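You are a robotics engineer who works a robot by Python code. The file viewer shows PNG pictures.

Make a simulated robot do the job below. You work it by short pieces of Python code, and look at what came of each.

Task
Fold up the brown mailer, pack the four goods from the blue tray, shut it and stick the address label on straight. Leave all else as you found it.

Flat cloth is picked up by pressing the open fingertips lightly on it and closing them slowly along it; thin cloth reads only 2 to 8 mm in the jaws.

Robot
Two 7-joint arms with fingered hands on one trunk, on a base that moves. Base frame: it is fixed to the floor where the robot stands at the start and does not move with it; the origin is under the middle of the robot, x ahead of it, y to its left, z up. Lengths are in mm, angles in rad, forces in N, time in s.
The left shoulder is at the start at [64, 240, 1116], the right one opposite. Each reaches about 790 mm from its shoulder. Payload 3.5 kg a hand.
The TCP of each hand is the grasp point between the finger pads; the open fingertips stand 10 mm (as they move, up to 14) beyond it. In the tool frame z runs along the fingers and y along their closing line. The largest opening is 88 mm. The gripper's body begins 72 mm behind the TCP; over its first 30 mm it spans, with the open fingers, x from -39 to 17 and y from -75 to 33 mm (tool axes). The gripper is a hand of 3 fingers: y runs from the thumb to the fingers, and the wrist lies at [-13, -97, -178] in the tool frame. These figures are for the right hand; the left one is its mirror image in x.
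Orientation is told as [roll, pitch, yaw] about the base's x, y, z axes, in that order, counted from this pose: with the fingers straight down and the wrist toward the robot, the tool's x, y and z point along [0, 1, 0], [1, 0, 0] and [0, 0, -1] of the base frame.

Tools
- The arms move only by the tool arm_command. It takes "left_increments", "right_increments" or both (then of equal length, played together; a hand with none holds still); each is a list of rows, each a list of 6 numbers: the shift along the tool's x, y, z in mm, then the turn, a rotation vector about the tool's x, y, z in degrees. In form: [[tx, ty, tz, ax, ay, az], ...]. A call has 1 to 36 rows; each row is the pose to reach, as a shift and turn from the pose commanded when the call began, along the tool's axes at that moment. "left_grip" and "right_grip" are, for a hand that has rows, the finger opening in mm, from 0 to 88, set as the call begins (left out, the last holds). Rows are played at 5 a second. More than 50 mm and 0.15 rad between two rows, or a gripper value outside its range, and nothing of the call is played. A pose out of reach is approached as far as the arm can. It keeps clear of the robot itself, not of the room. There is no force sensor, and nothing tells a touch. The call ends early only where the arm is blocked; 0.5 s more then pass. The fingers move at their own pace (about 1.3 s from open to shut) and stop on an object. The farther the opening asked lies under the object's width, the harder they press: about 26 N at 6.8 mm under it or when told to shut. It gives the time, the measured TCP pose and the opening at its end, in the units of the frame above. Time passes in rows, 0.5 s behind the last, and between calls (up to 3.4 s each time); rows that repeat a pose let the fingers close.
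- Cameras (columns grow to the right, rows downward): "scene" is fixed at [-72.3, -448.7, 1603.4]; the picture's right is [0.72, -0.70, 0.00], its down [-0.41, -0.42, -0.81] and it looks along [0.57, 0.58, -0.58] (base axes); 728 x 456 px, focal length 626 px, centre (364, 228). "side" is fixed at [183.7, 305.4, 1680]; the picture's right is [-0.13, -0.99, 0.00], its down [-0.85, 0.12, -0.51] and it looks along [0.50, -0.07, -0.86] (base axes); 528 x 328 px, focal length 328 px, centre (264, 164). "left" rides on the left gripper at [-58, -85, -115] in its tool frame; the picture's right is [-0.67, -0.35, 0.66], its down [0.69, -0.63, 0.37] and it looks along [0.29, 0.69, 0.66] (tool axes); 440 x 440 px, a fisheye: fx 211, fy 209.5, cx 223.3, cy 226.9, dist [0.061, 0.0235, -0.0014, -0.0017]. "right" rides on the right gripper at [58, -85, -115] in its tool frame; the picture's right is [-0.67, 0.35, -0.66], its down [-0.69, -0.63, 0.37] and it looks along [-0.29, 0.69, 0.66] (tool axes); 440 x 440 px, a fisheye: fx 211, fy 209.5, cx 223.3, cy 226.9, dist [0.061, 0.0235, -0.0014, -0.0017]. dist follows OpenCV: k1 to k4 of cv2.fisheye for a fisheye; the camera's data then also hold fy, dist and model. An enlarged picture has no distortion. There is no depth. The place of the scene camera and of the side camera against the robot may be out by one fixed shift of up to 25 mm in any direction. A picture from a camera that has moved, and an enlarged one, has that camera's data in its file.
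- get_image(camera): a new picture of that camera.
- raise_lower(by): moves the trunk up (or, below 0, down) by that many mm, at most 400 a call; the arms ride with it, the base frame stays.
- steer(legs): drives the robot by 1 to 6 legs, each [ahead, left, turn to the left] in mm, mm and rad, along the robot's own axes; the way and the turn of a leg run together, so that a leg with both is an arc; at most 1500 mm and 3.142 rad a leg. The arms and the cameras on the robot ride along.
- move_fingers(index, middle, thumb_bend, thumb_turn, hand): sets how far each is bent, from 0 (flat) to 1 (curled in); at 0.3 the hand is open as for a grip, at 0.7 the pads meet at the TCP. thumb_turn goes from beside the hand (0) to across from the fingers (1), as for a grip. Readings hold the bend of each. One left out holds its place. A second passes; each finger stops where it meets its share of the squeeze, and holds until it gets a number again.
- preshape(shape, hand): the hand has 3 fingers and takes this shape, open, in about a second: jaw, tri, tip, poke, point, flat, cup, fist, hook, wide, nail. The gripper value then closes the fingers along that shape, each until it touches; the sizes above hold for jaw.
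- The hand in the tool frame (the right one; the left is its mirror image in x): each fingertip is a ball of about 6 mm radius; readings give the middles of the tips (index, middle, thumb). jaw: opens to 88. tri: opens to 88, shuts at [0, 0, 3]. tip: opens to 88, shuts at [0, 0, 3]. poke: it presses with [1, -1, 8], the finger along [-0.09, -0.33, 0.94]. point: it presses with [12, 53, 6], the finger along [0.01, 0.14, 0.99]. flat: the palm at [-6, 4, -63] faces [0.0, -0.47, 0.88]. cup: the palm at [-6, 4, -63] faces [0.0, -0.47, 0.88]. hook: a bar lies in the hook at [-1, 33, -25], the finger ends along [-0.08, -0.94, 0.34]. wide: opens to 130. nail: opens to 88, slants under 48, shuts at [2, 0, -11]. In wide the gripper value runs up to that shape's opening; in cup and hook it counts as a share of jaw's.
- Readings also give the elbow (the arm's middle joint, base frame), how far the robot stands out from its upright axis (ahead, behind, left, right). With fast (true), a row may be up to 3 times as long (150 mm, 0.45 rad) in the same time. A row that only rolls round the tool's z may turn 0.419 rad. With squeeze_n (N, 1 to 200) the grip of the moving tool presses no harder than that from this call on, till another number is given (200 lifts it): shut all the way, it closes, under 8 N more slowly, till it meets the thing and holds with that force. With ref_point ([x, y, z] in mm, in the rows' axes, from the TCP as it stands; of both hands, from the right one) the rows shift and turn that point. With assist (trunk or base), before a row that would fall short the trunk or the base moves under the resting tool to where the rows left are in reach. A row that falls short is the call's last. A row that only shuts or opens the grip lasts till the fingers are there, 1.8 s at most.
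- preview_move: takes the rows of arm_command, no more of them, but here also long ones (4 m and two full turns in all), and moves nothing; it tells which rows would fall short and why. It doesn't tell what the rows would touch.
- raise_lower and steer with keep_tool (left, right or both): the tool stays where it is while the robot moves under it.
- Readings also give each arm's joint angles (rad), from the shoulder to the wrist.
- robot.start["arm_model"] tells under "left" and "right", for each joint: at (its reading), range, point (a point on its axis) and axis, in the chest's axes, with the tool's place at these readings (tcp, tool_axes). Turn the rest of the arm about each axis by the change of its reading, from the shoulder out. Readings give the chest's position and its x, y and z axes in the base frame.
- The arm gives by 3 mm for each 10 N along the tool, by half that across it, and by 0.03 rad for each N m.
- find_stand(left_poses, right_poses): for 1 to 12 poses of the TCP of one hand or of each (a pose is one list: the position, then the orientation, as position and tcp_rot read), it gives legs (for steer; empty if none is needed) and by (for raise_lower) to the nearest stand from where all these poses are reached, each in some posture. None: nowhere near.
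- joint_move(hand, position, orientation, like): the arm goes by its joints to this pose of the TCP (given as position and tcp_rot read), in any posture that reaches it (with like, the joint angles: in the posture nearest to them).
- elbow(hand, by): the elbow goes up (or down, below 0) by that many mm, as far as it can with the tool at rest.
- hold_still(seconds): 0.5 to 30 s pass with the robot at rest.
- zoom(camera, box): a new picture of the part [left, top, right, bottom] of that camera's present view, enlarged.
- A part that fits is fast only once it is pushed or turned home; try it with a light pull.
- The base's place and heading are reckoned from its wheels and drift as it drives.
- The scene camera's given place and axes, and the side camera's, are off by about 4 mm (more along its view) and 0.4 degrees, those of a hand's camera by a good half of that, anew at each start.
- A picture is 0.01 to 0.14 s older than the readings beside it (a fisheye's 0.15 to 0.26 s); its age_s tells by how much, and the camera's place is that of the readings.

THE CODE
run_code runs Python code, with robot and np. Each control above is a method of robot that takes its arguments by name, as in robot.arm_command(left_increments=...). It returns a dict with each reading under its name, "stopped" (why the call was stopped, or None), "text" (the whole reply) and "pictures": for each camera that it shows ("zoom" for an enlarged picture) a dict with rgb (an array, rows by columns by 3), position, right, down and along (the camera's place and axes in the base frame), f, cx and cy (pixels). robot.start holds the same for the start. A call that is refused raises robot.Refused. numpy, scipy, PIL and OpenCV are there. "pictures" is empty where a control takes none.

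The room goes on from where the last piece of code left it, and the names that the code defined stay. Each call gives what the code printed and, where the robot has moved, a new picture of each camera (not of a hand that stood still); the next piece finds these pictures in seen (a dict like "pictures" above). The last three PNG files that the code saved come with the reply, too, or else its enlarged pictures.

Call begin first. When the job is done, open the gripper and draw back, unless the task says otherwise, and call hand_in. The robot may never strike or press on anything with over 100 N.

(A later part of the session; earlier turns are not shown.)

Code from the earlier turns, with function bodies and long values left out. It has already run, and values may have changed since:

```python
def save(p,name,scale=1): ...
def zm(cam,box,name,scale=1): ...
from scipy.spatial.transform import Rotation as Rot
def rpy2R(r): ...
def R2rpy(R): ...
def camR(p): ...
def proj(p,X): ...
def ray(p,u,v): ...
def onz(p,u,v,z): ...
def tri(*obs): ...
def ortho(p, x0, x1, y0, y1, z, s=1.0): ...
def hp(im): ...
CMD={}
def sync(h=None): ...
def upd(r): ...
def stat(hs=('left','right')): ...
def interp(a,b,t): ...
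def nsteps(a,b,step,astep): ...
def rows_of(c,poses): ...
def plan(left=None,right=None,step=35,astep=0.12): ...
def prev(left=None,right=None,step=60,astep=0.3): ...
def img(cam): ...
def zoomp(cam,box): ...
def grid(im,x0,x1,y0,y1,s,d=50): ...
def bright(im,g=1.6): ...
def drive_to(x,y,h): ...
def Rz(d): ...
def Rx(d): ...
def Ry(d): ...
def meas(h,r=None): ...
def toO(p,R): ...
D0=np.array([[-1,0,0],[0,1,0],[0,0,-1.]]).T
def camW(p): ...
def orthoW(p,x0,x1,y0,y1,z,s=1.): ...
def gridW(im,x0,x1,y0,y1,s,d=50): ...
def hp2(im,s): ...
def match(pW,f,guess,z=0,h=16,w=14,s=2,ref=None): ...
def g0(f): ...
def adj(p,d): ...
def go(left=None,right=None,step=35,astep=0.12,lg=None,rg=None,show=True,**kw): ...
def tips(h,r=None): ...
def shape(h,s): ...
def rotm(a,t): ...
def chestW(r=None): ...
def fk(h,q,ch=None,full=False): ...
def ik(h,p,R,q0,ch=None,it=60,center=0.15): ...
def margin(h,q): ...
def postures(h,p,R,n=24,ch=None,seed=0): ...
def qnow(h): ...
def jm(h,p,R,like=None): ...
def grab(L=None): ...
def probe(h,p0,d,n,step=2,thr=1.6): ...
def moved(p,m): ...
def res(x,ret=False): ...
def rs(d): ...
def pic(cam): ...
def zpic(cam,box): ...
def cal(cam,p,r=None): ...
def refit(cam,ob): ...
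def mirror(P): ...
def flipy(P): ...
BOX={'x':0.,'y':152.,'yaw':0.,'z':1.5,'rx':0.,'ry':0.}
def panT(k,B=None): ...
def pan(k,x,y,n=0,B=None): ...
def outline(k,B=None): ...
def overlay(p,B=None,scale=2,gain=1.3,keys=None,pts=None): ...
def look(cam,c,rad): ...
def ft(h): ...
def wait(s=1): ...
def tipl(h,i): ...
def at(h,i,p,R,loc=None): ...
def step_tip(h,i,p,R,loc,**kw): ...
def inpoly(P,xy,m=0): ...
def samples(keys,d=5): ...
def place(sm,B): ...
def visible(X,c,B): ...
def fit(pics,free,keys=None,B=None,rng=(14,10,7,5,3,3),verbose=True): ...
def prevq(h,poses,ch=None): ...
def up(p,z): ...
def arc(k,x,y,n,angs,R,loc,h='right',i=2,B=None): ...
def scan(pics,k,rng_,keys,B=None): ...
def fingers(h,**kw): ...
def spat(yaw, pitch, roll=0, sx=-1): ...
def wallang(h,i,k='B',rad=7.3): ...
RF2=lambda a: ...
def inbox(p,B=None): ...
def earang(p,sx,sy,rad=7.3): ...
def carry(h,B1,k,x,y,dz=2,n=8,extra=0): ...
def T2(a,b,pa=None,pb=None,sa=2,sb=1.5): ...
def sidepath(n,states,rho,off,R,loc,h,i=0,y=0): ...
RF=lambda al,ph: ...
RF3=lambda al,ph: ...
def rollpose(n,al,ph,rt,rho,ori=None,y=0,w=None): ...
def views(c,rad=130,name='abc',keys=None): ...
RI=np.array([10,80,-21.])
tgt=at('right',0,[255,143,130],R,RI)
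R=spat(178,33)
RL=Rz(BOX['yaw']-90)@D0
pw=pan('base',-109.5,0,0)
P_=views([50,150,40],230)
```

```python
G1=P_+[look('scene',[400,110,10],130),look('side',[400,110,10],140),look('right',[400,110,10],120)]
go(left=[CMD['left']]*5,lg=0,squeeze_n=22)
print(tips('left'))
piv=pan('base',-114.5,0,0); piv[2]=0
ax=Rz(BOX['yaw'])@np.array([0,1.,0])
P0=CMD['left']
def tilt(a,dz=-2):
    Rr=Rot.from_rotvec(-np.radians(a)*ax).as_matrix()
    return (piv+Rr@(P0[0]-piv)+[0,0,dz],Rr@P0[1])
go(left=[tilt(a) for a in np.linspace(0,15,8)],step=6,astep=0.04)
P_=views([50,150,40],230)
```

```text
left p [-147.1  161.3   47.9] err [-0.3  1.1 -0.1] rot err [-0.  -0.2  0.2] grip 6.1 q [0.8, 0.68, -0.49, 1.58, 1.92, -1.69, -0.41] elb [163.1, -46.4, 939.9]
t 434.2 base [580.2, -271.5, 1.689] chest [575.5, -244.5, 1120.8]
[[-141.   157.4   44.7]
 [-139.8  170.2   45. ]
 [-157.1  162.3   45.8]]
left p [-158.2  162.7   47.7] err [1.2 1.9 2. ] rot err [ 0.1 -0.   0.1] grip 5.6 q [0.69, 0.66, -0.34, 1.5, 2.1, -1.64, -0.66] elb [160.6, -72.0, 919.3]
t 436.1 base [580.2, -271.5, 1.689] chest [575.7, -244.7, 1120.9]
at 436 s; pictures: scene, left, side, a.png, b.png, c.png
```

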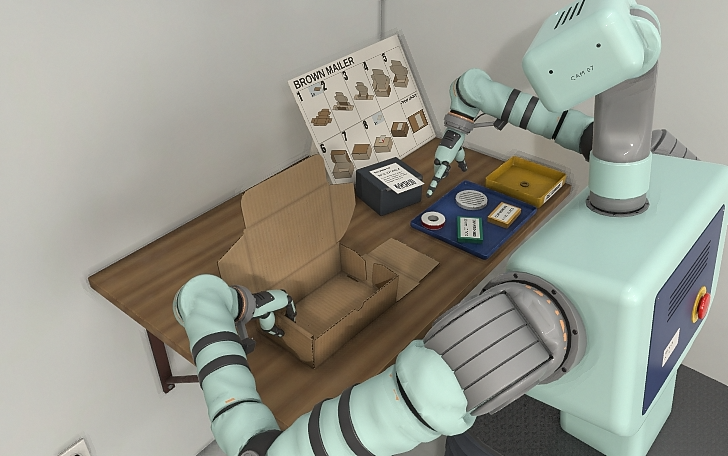

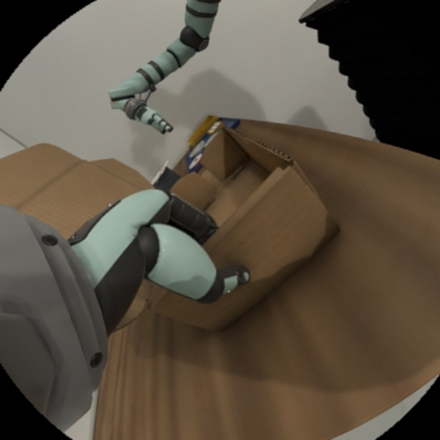

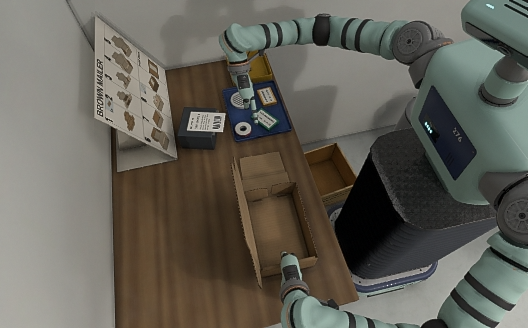

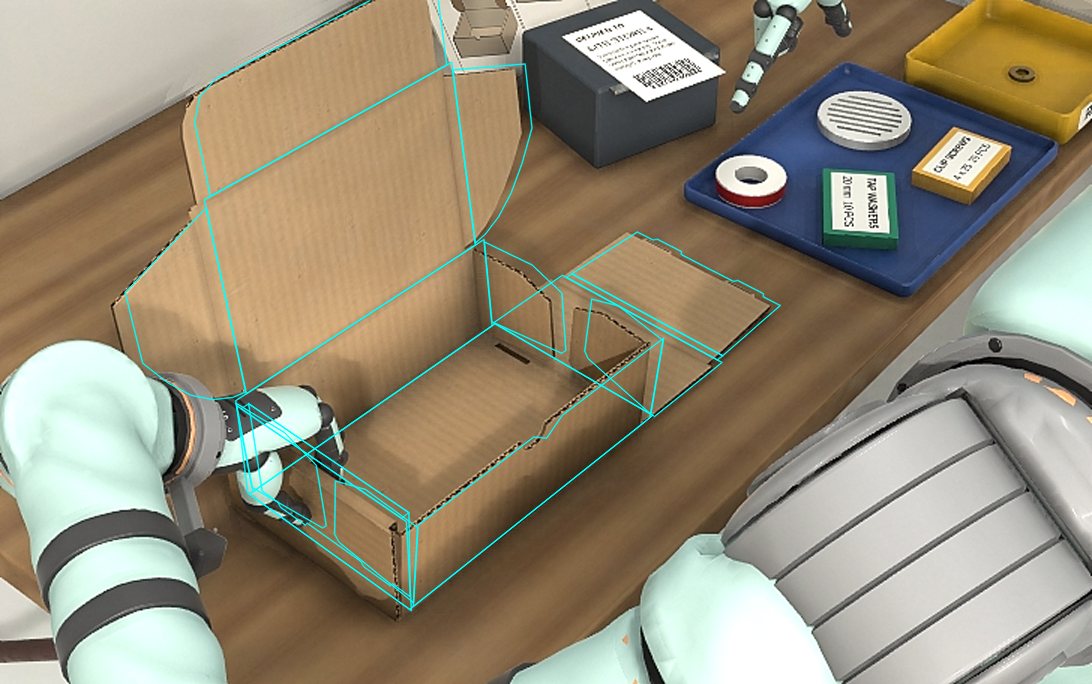

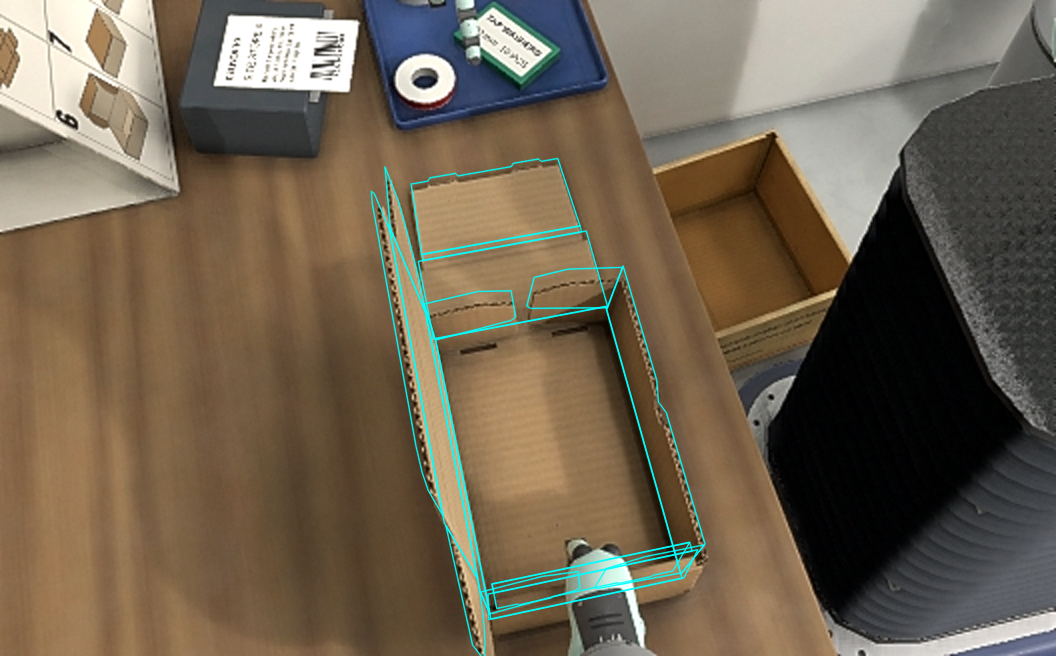

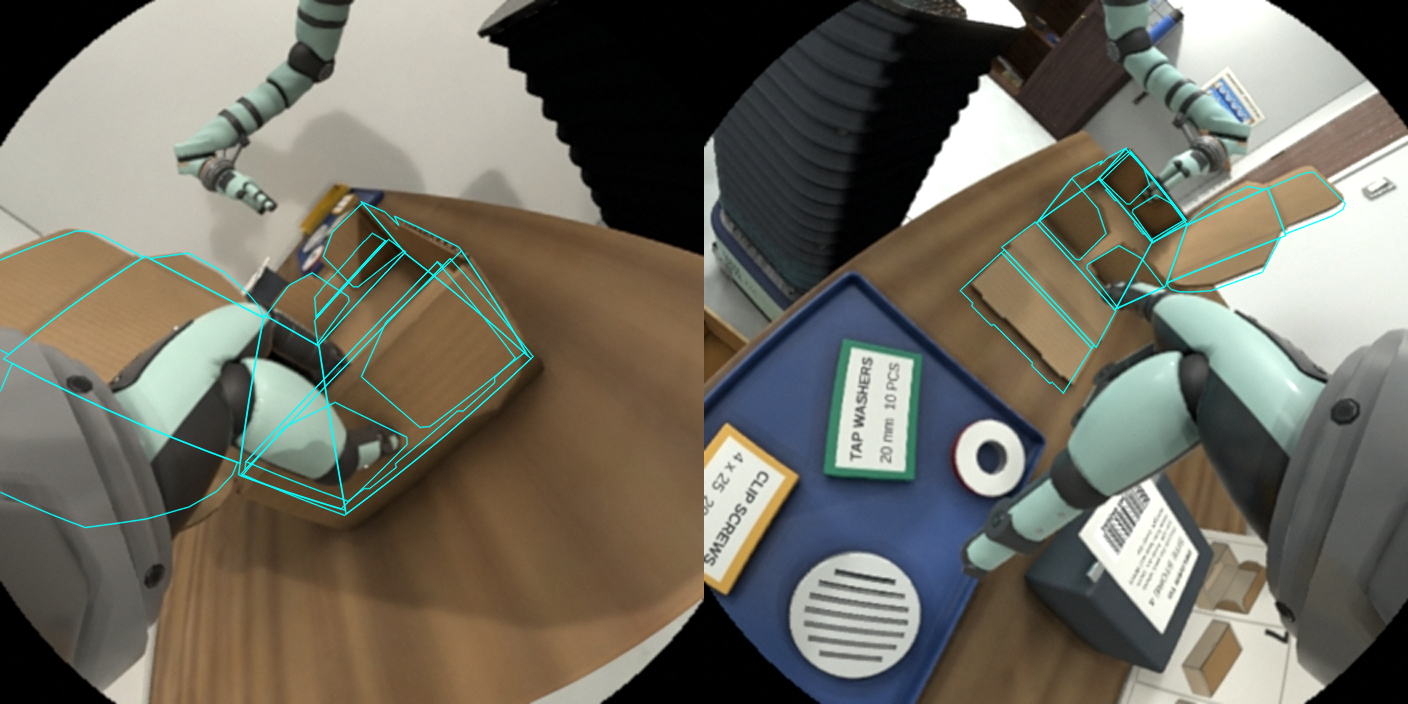

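```python
P1=CMD['left']
def tilt2(a,dz=0):
    Rr=Rot.from_rotvec(-np.radians(a)*ax).as_matrix()
    return (P1[0]+[0,0,dz],Rr@P1[1])
print(prevq('left',[tilt2(a) for a in (10,20,30,40)]))
go(left=[tilt2(a,1) for a in np.linspace(0,28,8)],step=6,astep=0.06)
BOX['x']-=12
P_=views([30,150,40],230)
```

```text
[(np.float64(0.64), np.float64(0.0)), (np.float64(0.53), np.float64(0.0)), (np.float64(0.42), np.float64(0.0)), (np.float64(0.3), np.float64(0.0))]
left p [-158.2  162.9   47.5] err [1.2 2.1 0.8] rot err [0.2 0.  0.1] grip 5.3 q [0.6, 0.53, -0.16, 1.23, 2.5, -1.74, -0.99] elb [186.7, -87.2, 889.7]
t 439.5 base [580.2, -271.5, 1.689] chest [575.4, -244.4, 1120.8]
at 440 s; pictures: scene, left, side, a.png, b.png, c.png
```

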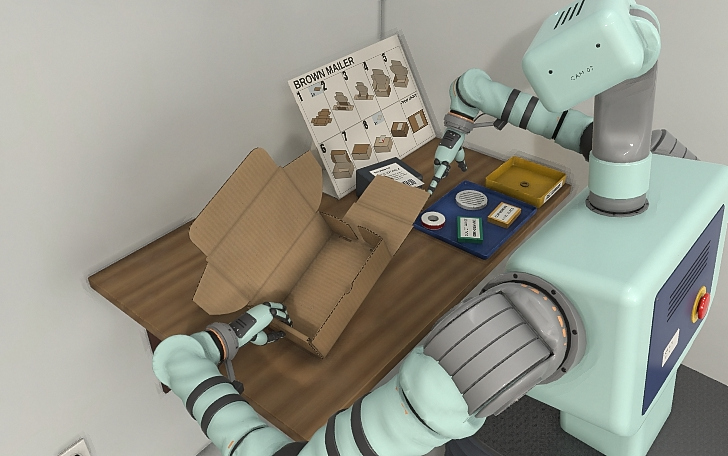

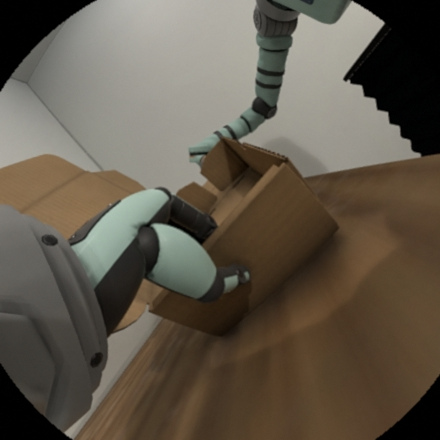

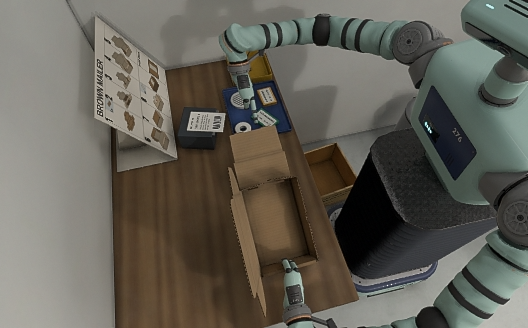

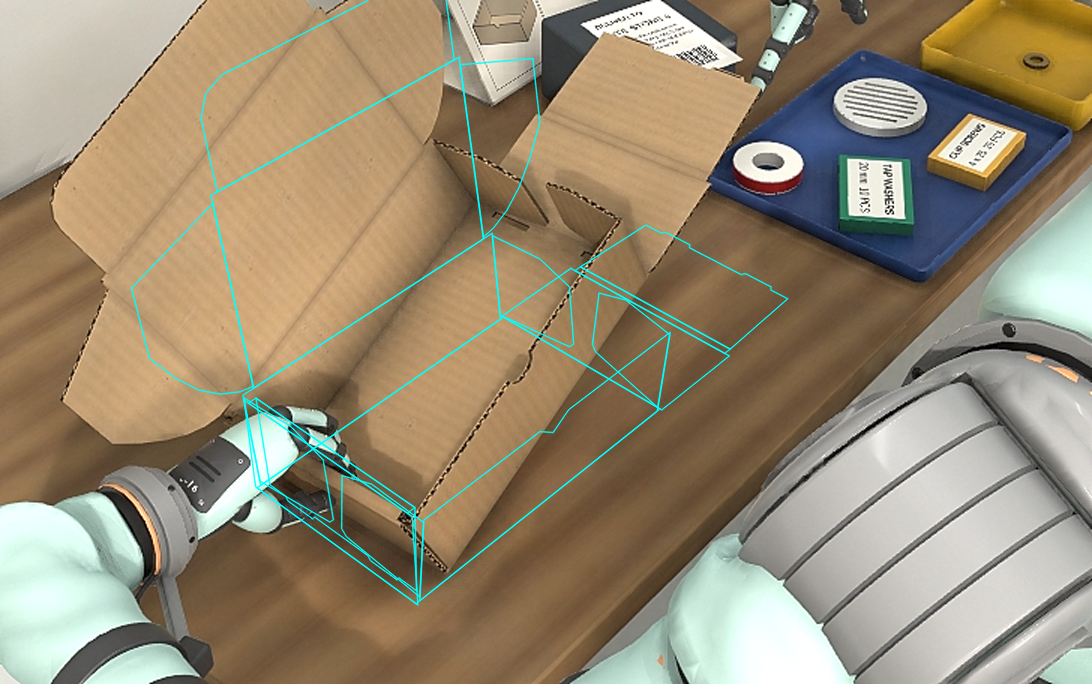

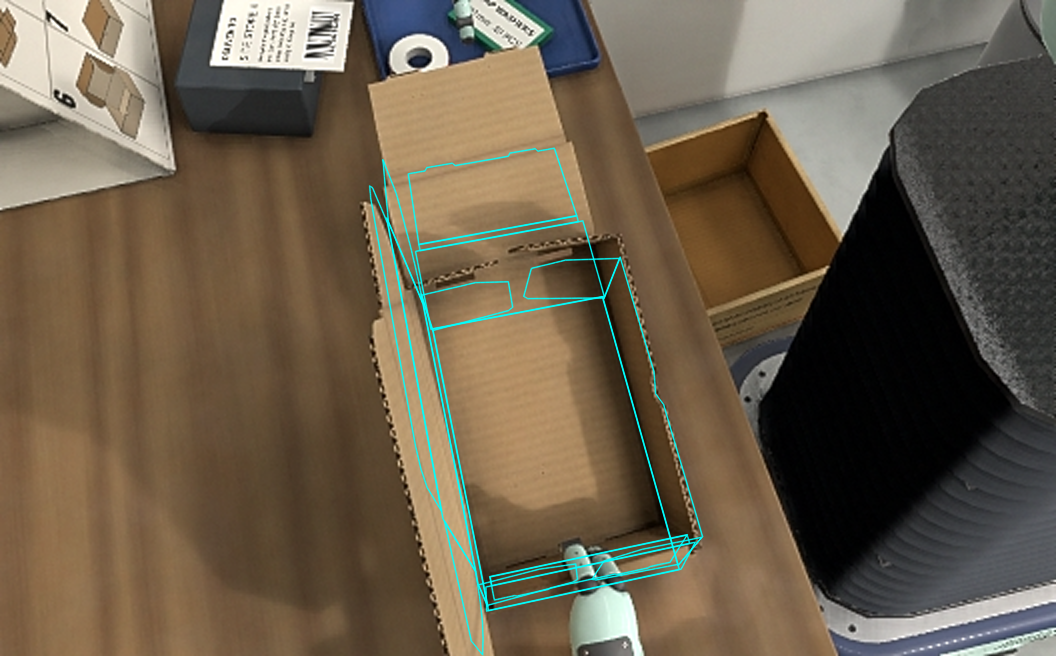

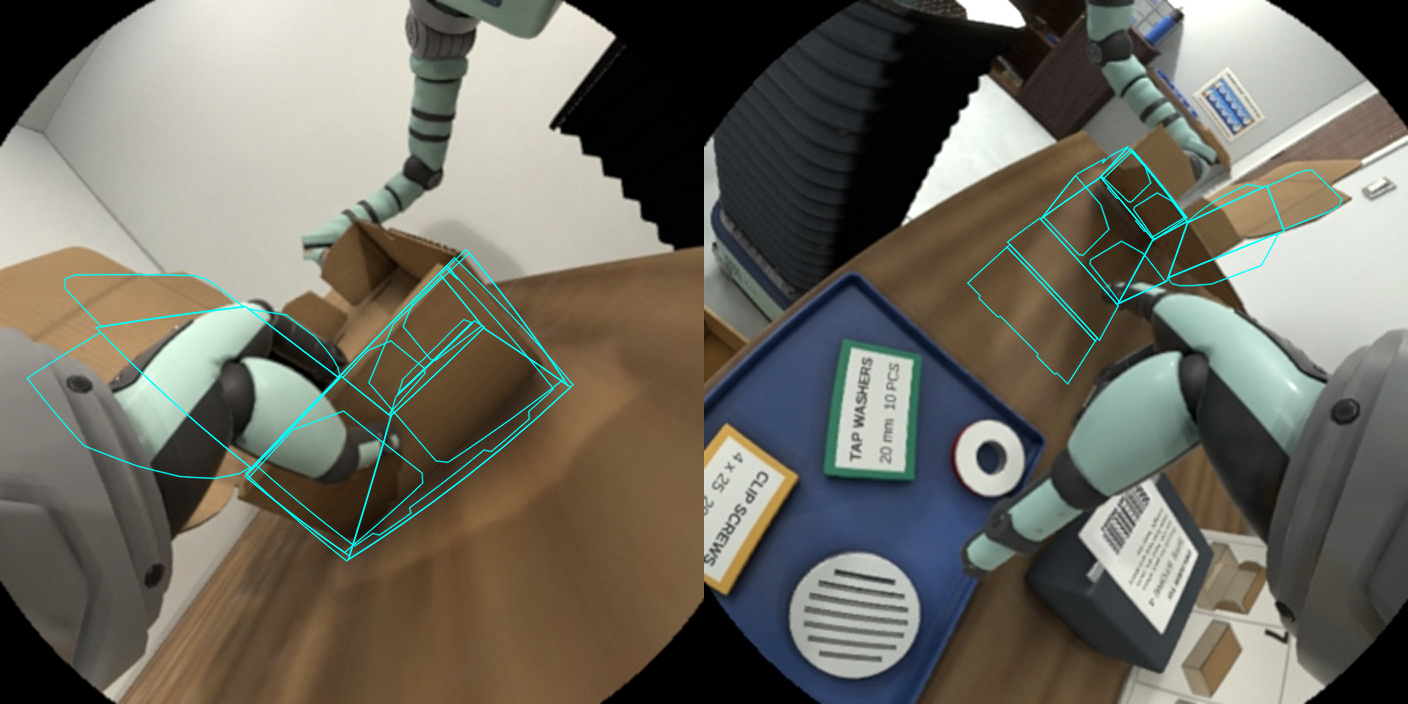

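```python
R=spat(178,33)
go(right=[at('right',0,[240,144,75],R,RI),at('right',0,[180,145,46],R,RI)],step=15)
print(tips('right'))
go(left=[tilt2(a,1) for a in np.linspace(28,12,8)],step=6,astep=0.04)
P_=views([30,150,40],230)
```

```text
right p [260.4 150.7  32.9] err [-1.5 -1.4  0.8] rot err [-0.1  0.   0.3] grip 130.5 q [0.72, 0.86, -0.4, 1.47, 2.05, -1.79, -0.62] elb [985.0, 20.0, 959.8]
t 441.9 base [580.2, -271.5, 1.689] chest [575.3, -244.7, 1121.2]
[[178.  143.3  46.4]
 [270.2 158.6  65.5]
 [322.6 148.2  43.3]]
left p [-157.3  162.9   47.6] err [2.1 2.  0.9] rot err [0.2 0.1 0.1] grip 5.6 q [0.63, 0.61, -0.26, 1.41, 2.26, -1.65, -0.82] elb [169.8, -84.2, 904.8]
t 444.0 base [580.2, -271.5, 1.689] chest [575.2, -244.7, 1121.1]
at 444 s; pictures: scene, right, left, side, a.png, b.png, c.png
```

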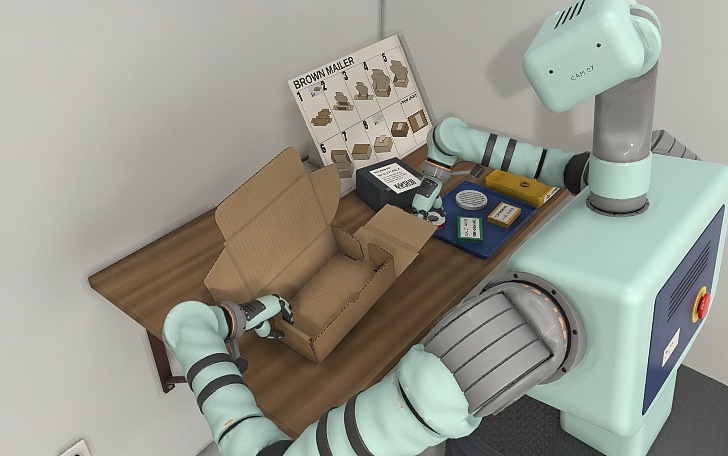

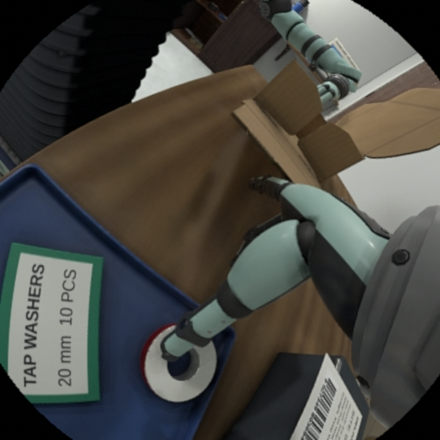

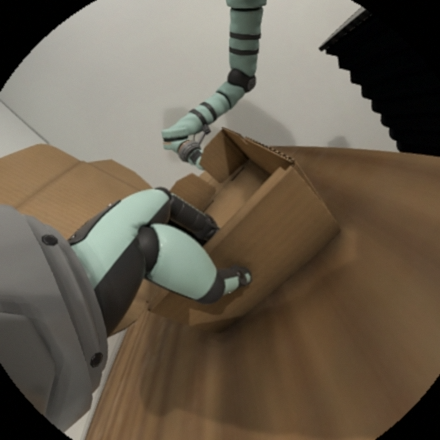

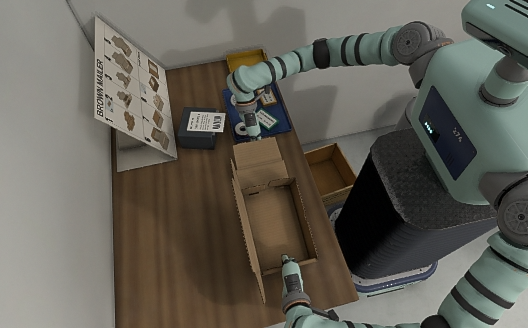

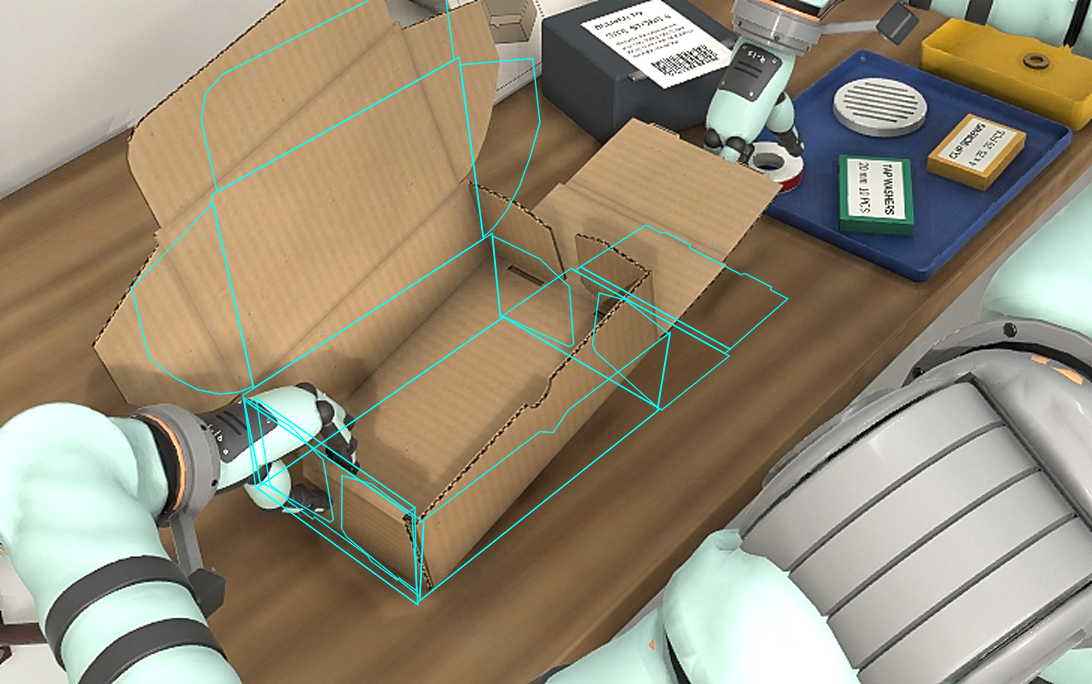

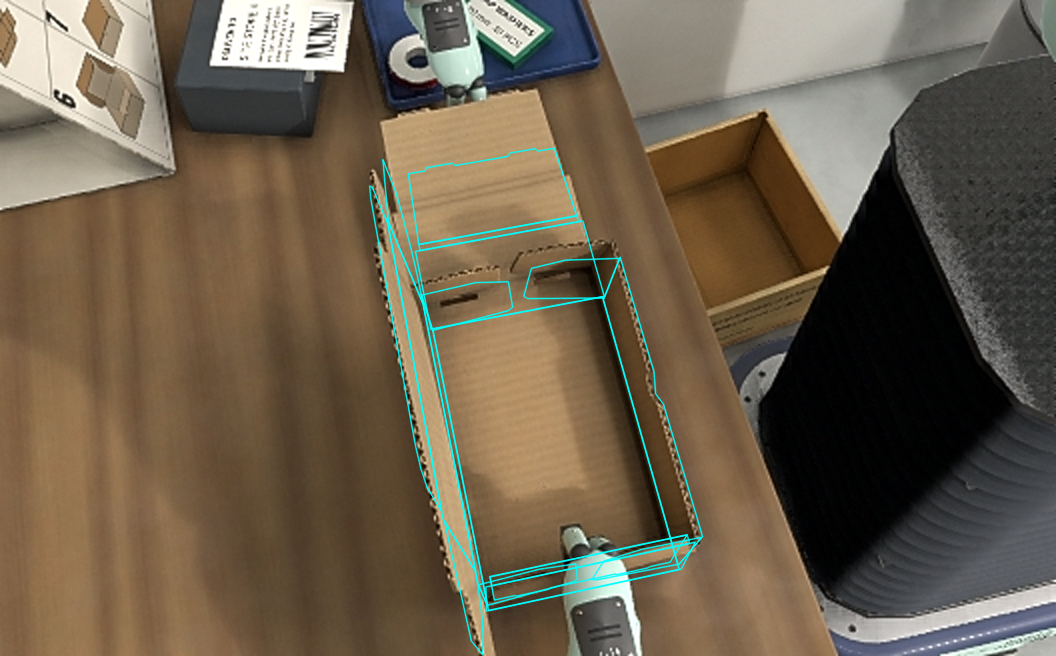

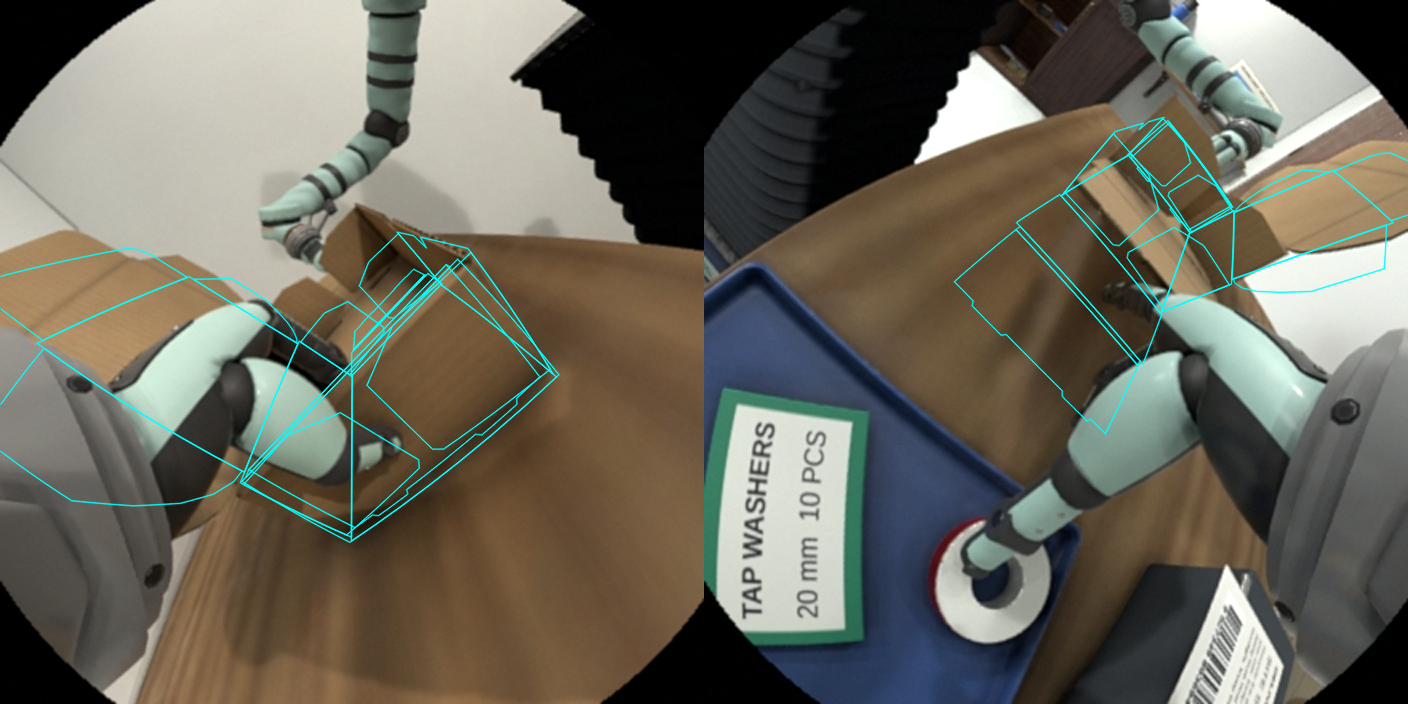

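```python
go(left=[tilt2(a,0) for a in np.linspace(12,0,6)],step=6,astep=0.04)
go(left=[CMD['left']]*4,lg=40,squeeze_n=200)
Rl=CMD['left'][1]
go(left=[(CMD['left'][0]-Rl[:,2]*55,Rl),(np.array([-150,160,135.]),RL)],step=15)
P_=[look('scene',[30,150,40],230),look('side',[30,150,40],260),pic('left'),pic('right')]
BOX.update(ry=-10,z=22,x=-45,oR=4,sR=1,iR=1)
fit(P_,['x','y','z','yaw','ry','oR'],rng=(20,14,10,7,5,3))
P_=views([30,150,40],230)
```

```text
left p [-157.3  162.7   47.5] err [2.1 1.8 1.8] rot err [-0.1 -0.1  0.2] grip 5.6 q [0.69, 0.67, -0.35, 1.5, 2.1, -1.63, -0.66] elb [159.2, -74.0, 920.7]
t 446.7 base [580.2, -271.5, 1.689] chest [575.5, -244.9, 1121.2]
left p [-158.6  162.9   46.9] err [0.8 2.  1.2] rot err [-0.  -0.2  0.3] grip 39.4 q [0.69, 0.67, -0.35, 1.5, 2.1, -1.63, -0.66] elb [159.2, -74.0, 920.7]
t 448.8 base [580.2, -271.5, 1.689] chest [575.3, -244.7, 1121.2]
left p [-149.3  160.6  135.1] err [0.7 0.6 0.1] rot err [ 0.2 -0.1  0.4] grip 39.4 q [0.94, 0.82, -0.51, 1.7, 2.1, -1.75, -0.22] elb [136.4, -24.6, 989.2]
t 450.7 base [580.2, -271.5, 1.689] chest [575.5, -244.3, 1120.5]
fit {'x': -45.0, 'y': 160.5, 'z': 26.6, 'yaw': 0.7, 'ry': -12.1, 'oR': 4.0} n 3456 med 0.73
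at 451 s; pictures: scene, left, side, a.png, b.png, c.png
```

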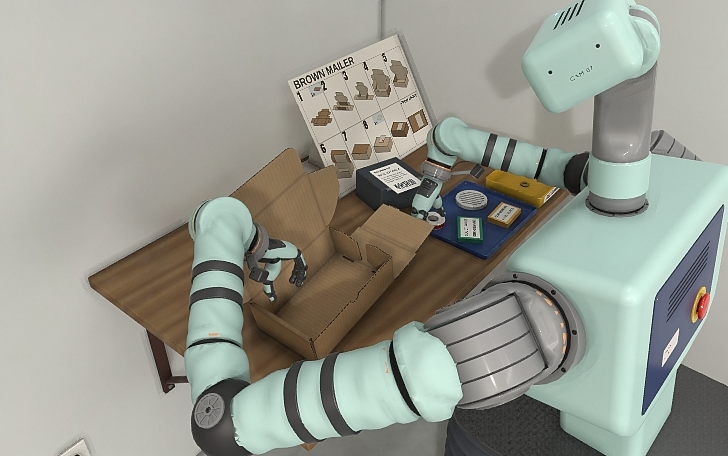

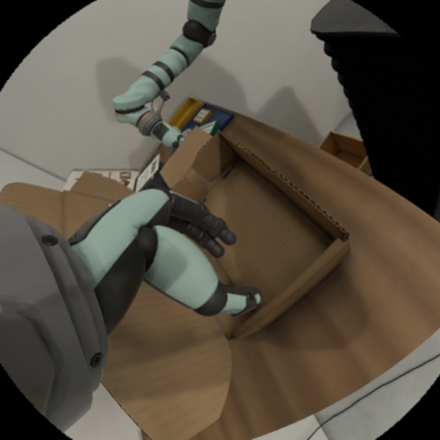

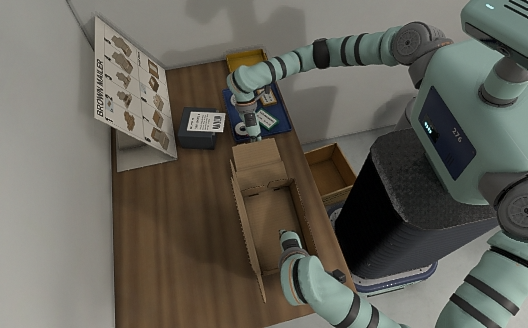

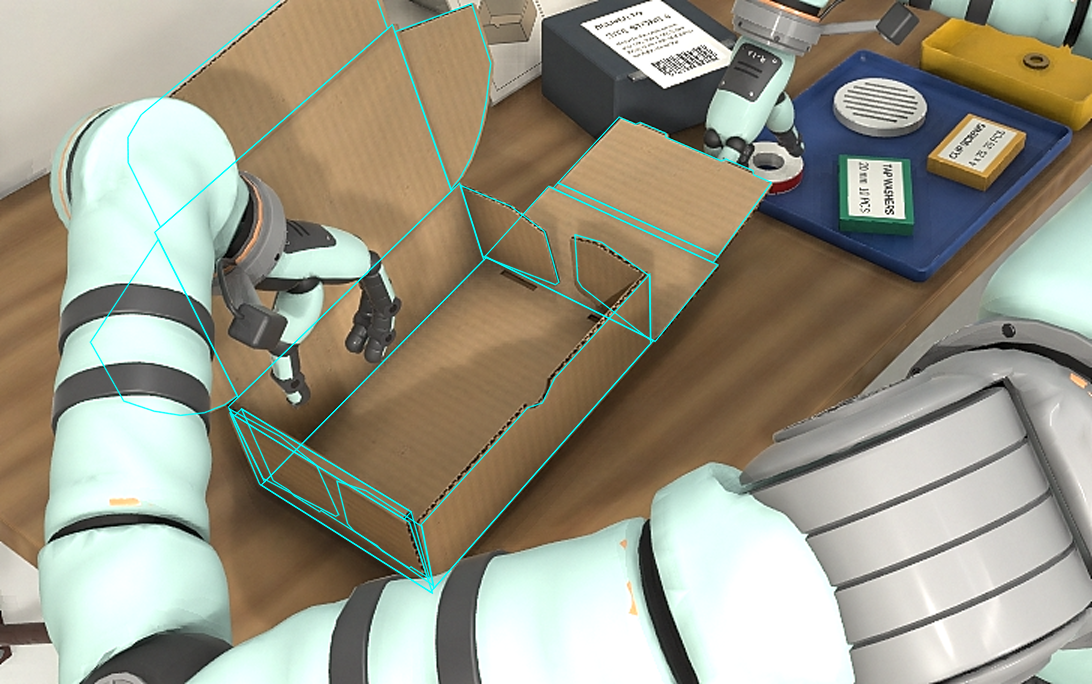

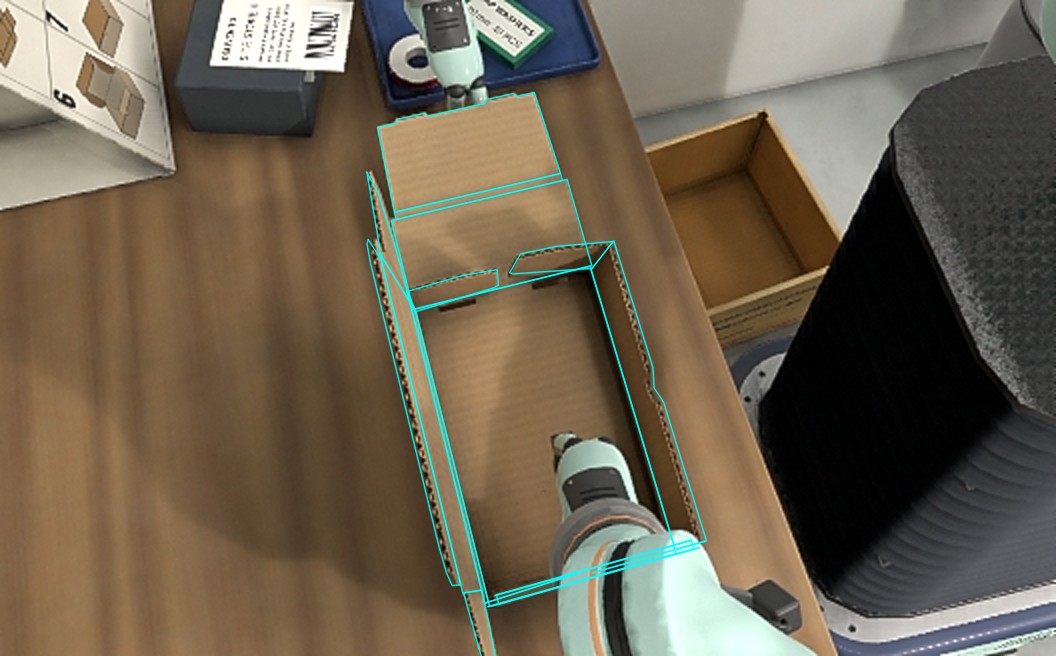

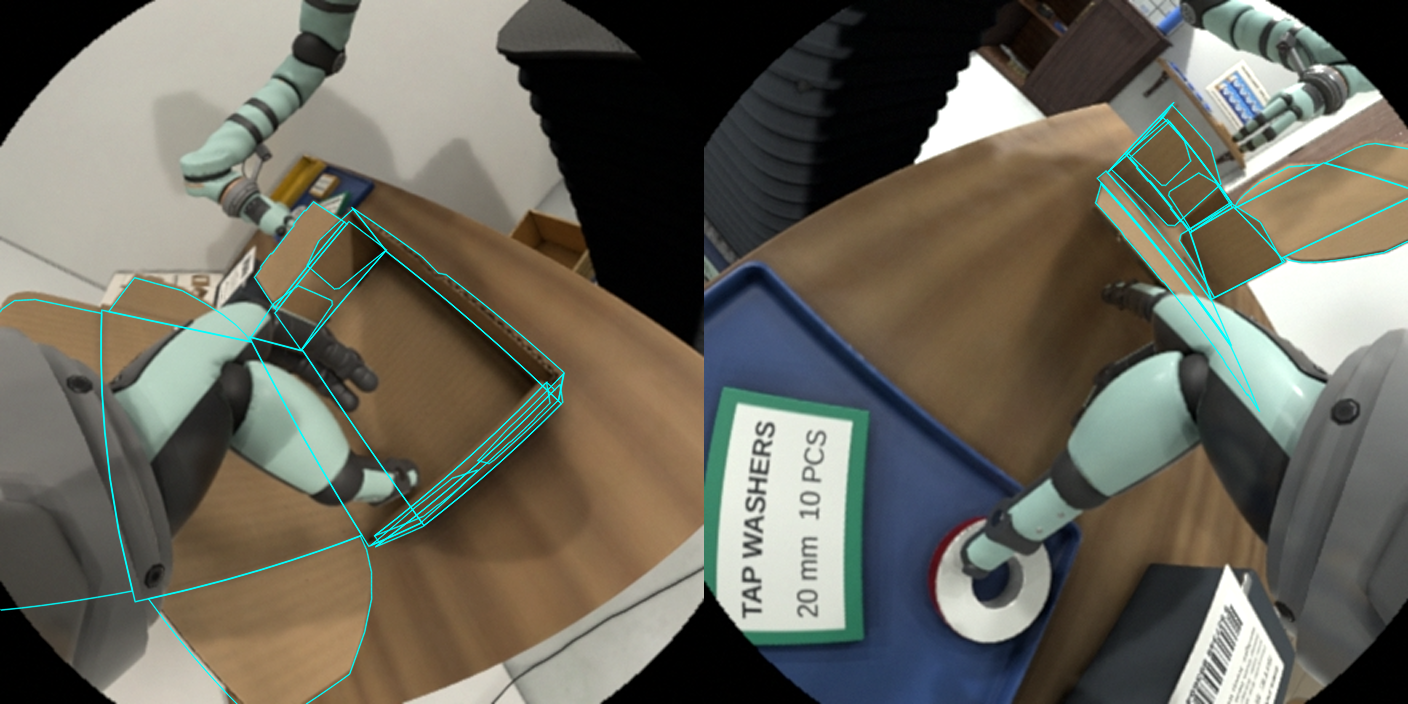

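```python
RH=Rz(BOX['yaw']-86)@D0
ph=np.array([-42.5-33,160.,0])
go(left=[(ph+[0,0,135],RH)],lg=66)
go(left=[(ph+[0,0,50],RH)],step=20)
go(left=[(ph+[0,0,14],RH)],step=5)
go(left=[(ph+[0,0,4],RH)],step=3)
print(tips('left'),tips('right'))
BOX.update(ry=0,z=1.5,x=-42.5,oR=20,sR=8,iR=8)
P_=[look('scene',[30,150,40],230),look('side',[30,150,40],260),pic('left'),pic('right')]
fit(P_,['x','y','yaw','oR','iR'],rng=(10,7,5,3))
P_=views([50,150,40],170)
```

```text
left p [-75.5 164.1 135. ] err [-0.   4.1 -0. ] rot err [ 0.2 -0.2  0.2] grip 64.9 q [1.02, 0.67, -0.58, 1.7, 1.88, -1.66, -0.0] elb [179.2, -0.7, 981.7]
t 451.9 base [580.2, -271.5, 1.689] chest [575.5, -244.4, 1120.9]
left p [-74.7 161.3  52.6] err [0.8 1.3 2.6] rot err [ 0.2 -0.3  0.2] grip 64.9 q [0.88, 0.59, -0.61, 1.61, 1.72, -1.54, -0.2] elb [192.2, -22.1, 938.2]
t 453.4 base [580.2, -271.5, 1.689] chest [575.6, -244.4, 1120.9]
left p [-73.1 162.3  16.1] err [2.4 2.3 2.1] rot err [ 0.3 -0.3  0.3] grip 65.2 q [0.82, 0.54, -0.6, 1.55, 1.66, -1.49, -0.29] elb [199.5, -33.9, 920.8]
t 455.4 base [580.2, -271.5, 1.689] chest [575.7, -244.4, 1120.4]
left p [-72.9 162.3  11.7] err [2.6 2.3 7.7] rot err [ 0.3 -0.4  0.4] grip 63.7 q [0.82, 0.53, -0.61, 1.54, 1.65, -1.48, -0.3] elb [204.0, -36.1, 915.8]
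t 456.8 base [580.2, -271.5, 1.689] chest [576.1, -246.6, 1121.6]
[[ -32.9  159.9    9.1]
 [ -35.8  173.8    8.5]
 [-113.6  159.     9.2]] [[172.7 139.5  52.6]
 [271.3 156.7  64.9]
 [323.8 146.2  42.7]]
fit {'x': -43.6, 'y': 160.9, 'yaw': 0.0, 'oR': 24.4, 'iR': 9.4} n 3316 med 0.77
at 457 s; pictures: scene, right, left, side, a.png, b.png, c.png
```

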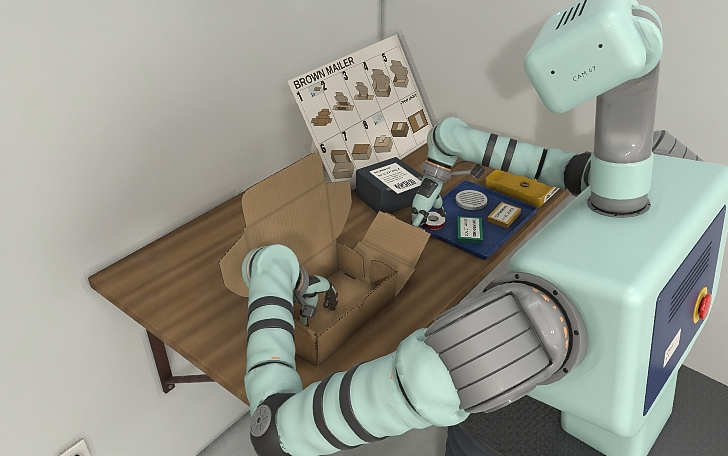

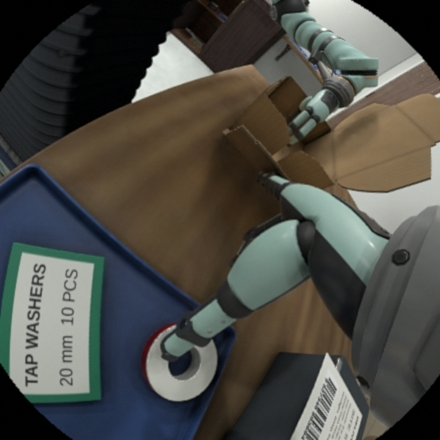

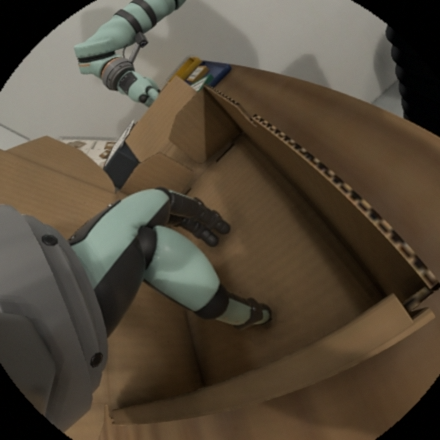

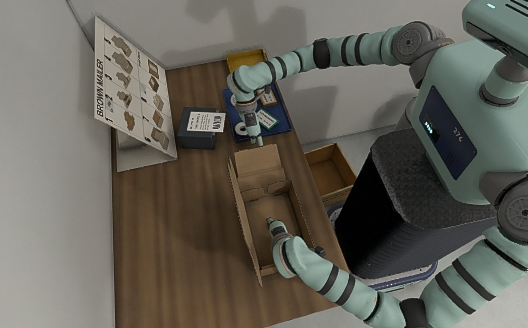

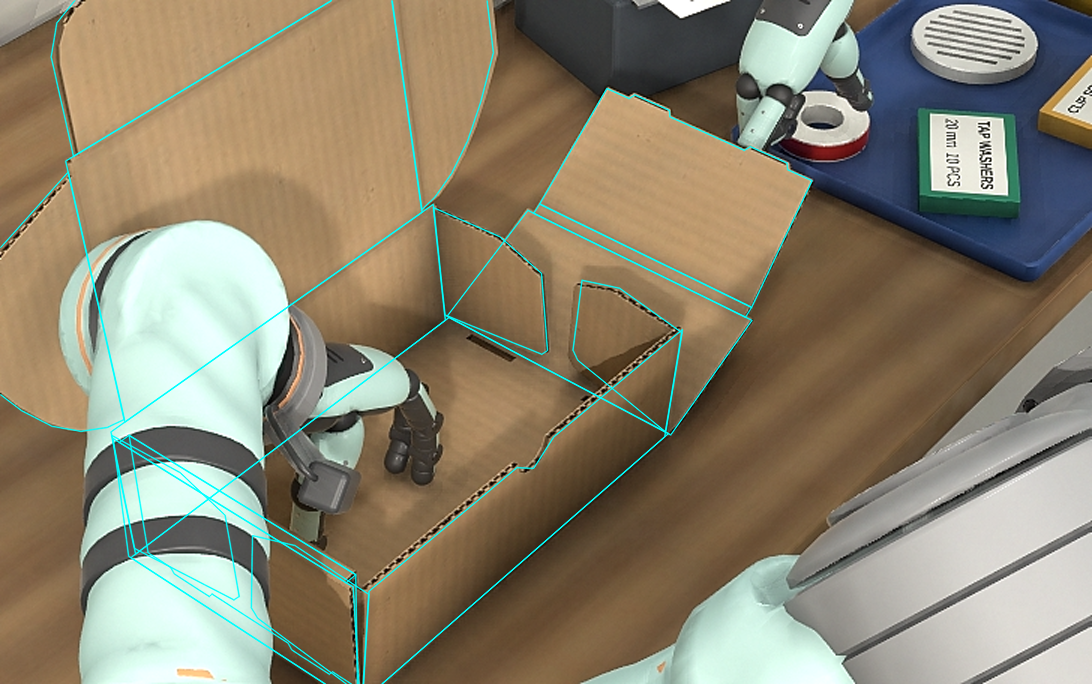

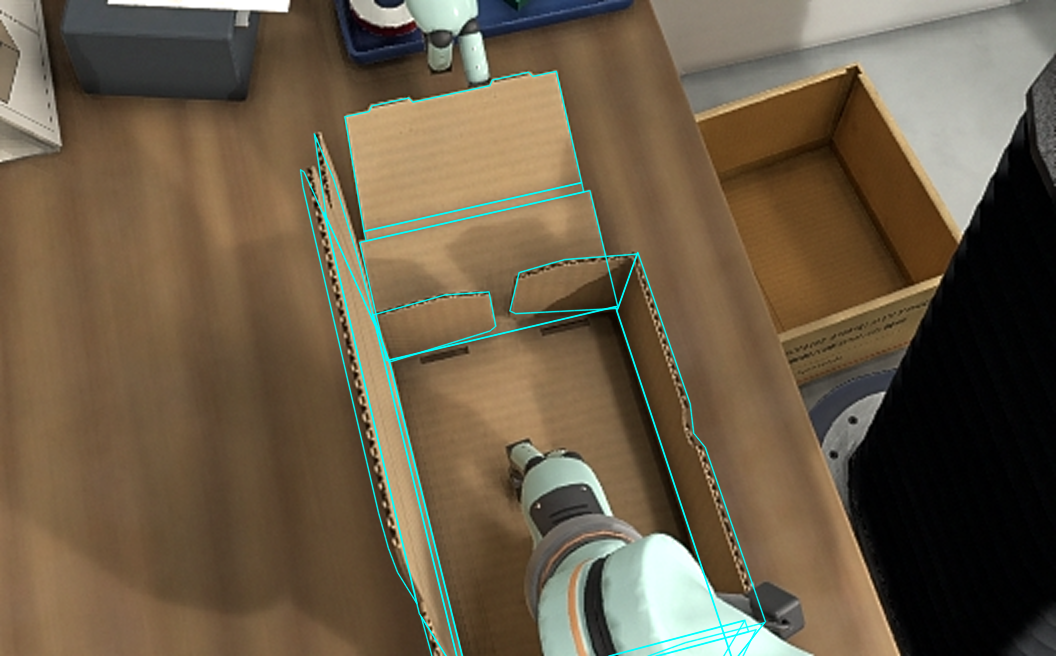

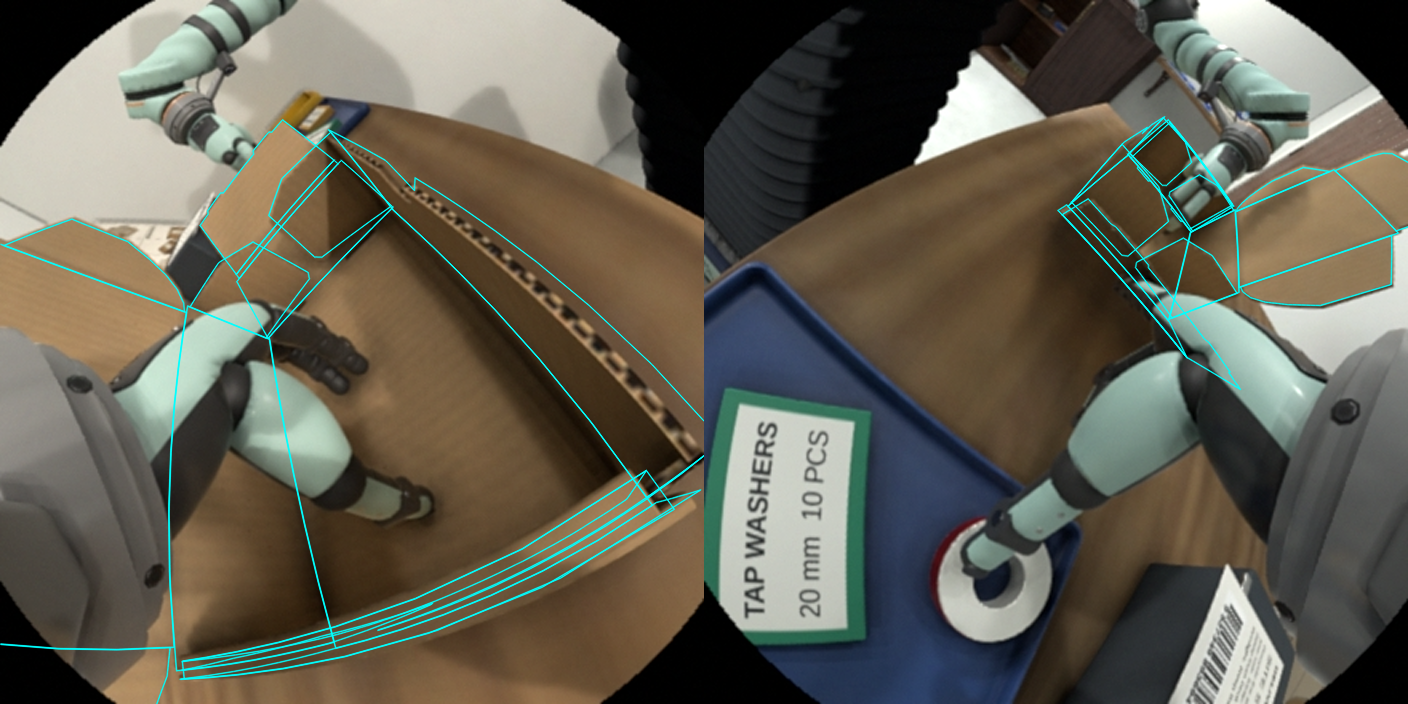

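```python
R=spat(178,33)
st=[(a,17+9*min(1,(a-25)/25)) for a in np.linspace(28,90,12)]
path=[]
for k,(a,f_) in enumerate(st):
    path+=sidepath('R',[(a,f_)],42+10*min(1,k/6),8,R,RI,'right',y=-16+12*min(1,k/8))
print(np.round([p[0] for p in path[:3]]),np.round(CMD['right'][0]))
go(right=path,step=12)
print(tips('right'))
BOX.update(oR=88,sR=13,iR=13)
P_=[look('scene',[60,150,70],170),look('side',[60,150,70],200),pic('left'),pic('right')]
fit(P_,['x','y','yaw','oR','iR'],rng=(10,7,5,3))
P_=views([50,150,60],170)
```

```text
[[256. 152.  50.]
 [250. 154.  63.]
 [241. 155.  75.]] [262. 152.  32.]
right p [133.3 162.3 118. ] err [-1.5 -1.8  0.8] rot err [0.  0.1 0.3] grip 136.7 q [0.99, 0.76, -0.56, 1.61, 2.05, -1.8, -0.21] elb [930.5, 77.5, 988.0]
t 462.1 base [580.2, -271.5, 1.689] chest [575.3, -245.5, 1120.5]
[[ 45.4 156.8 138.9]
 [143.2 170.1 150.6]
 [195.6 159.8 128.3]]
fit {'x': -43.9, 'y': 160.6, 'yaw': -0.2, 'oR': 94.5, 'iR': 7.9} n 2881 med 0.77
at 462 s; pictures: scene, right, side, a.png, b.png, c.png
```

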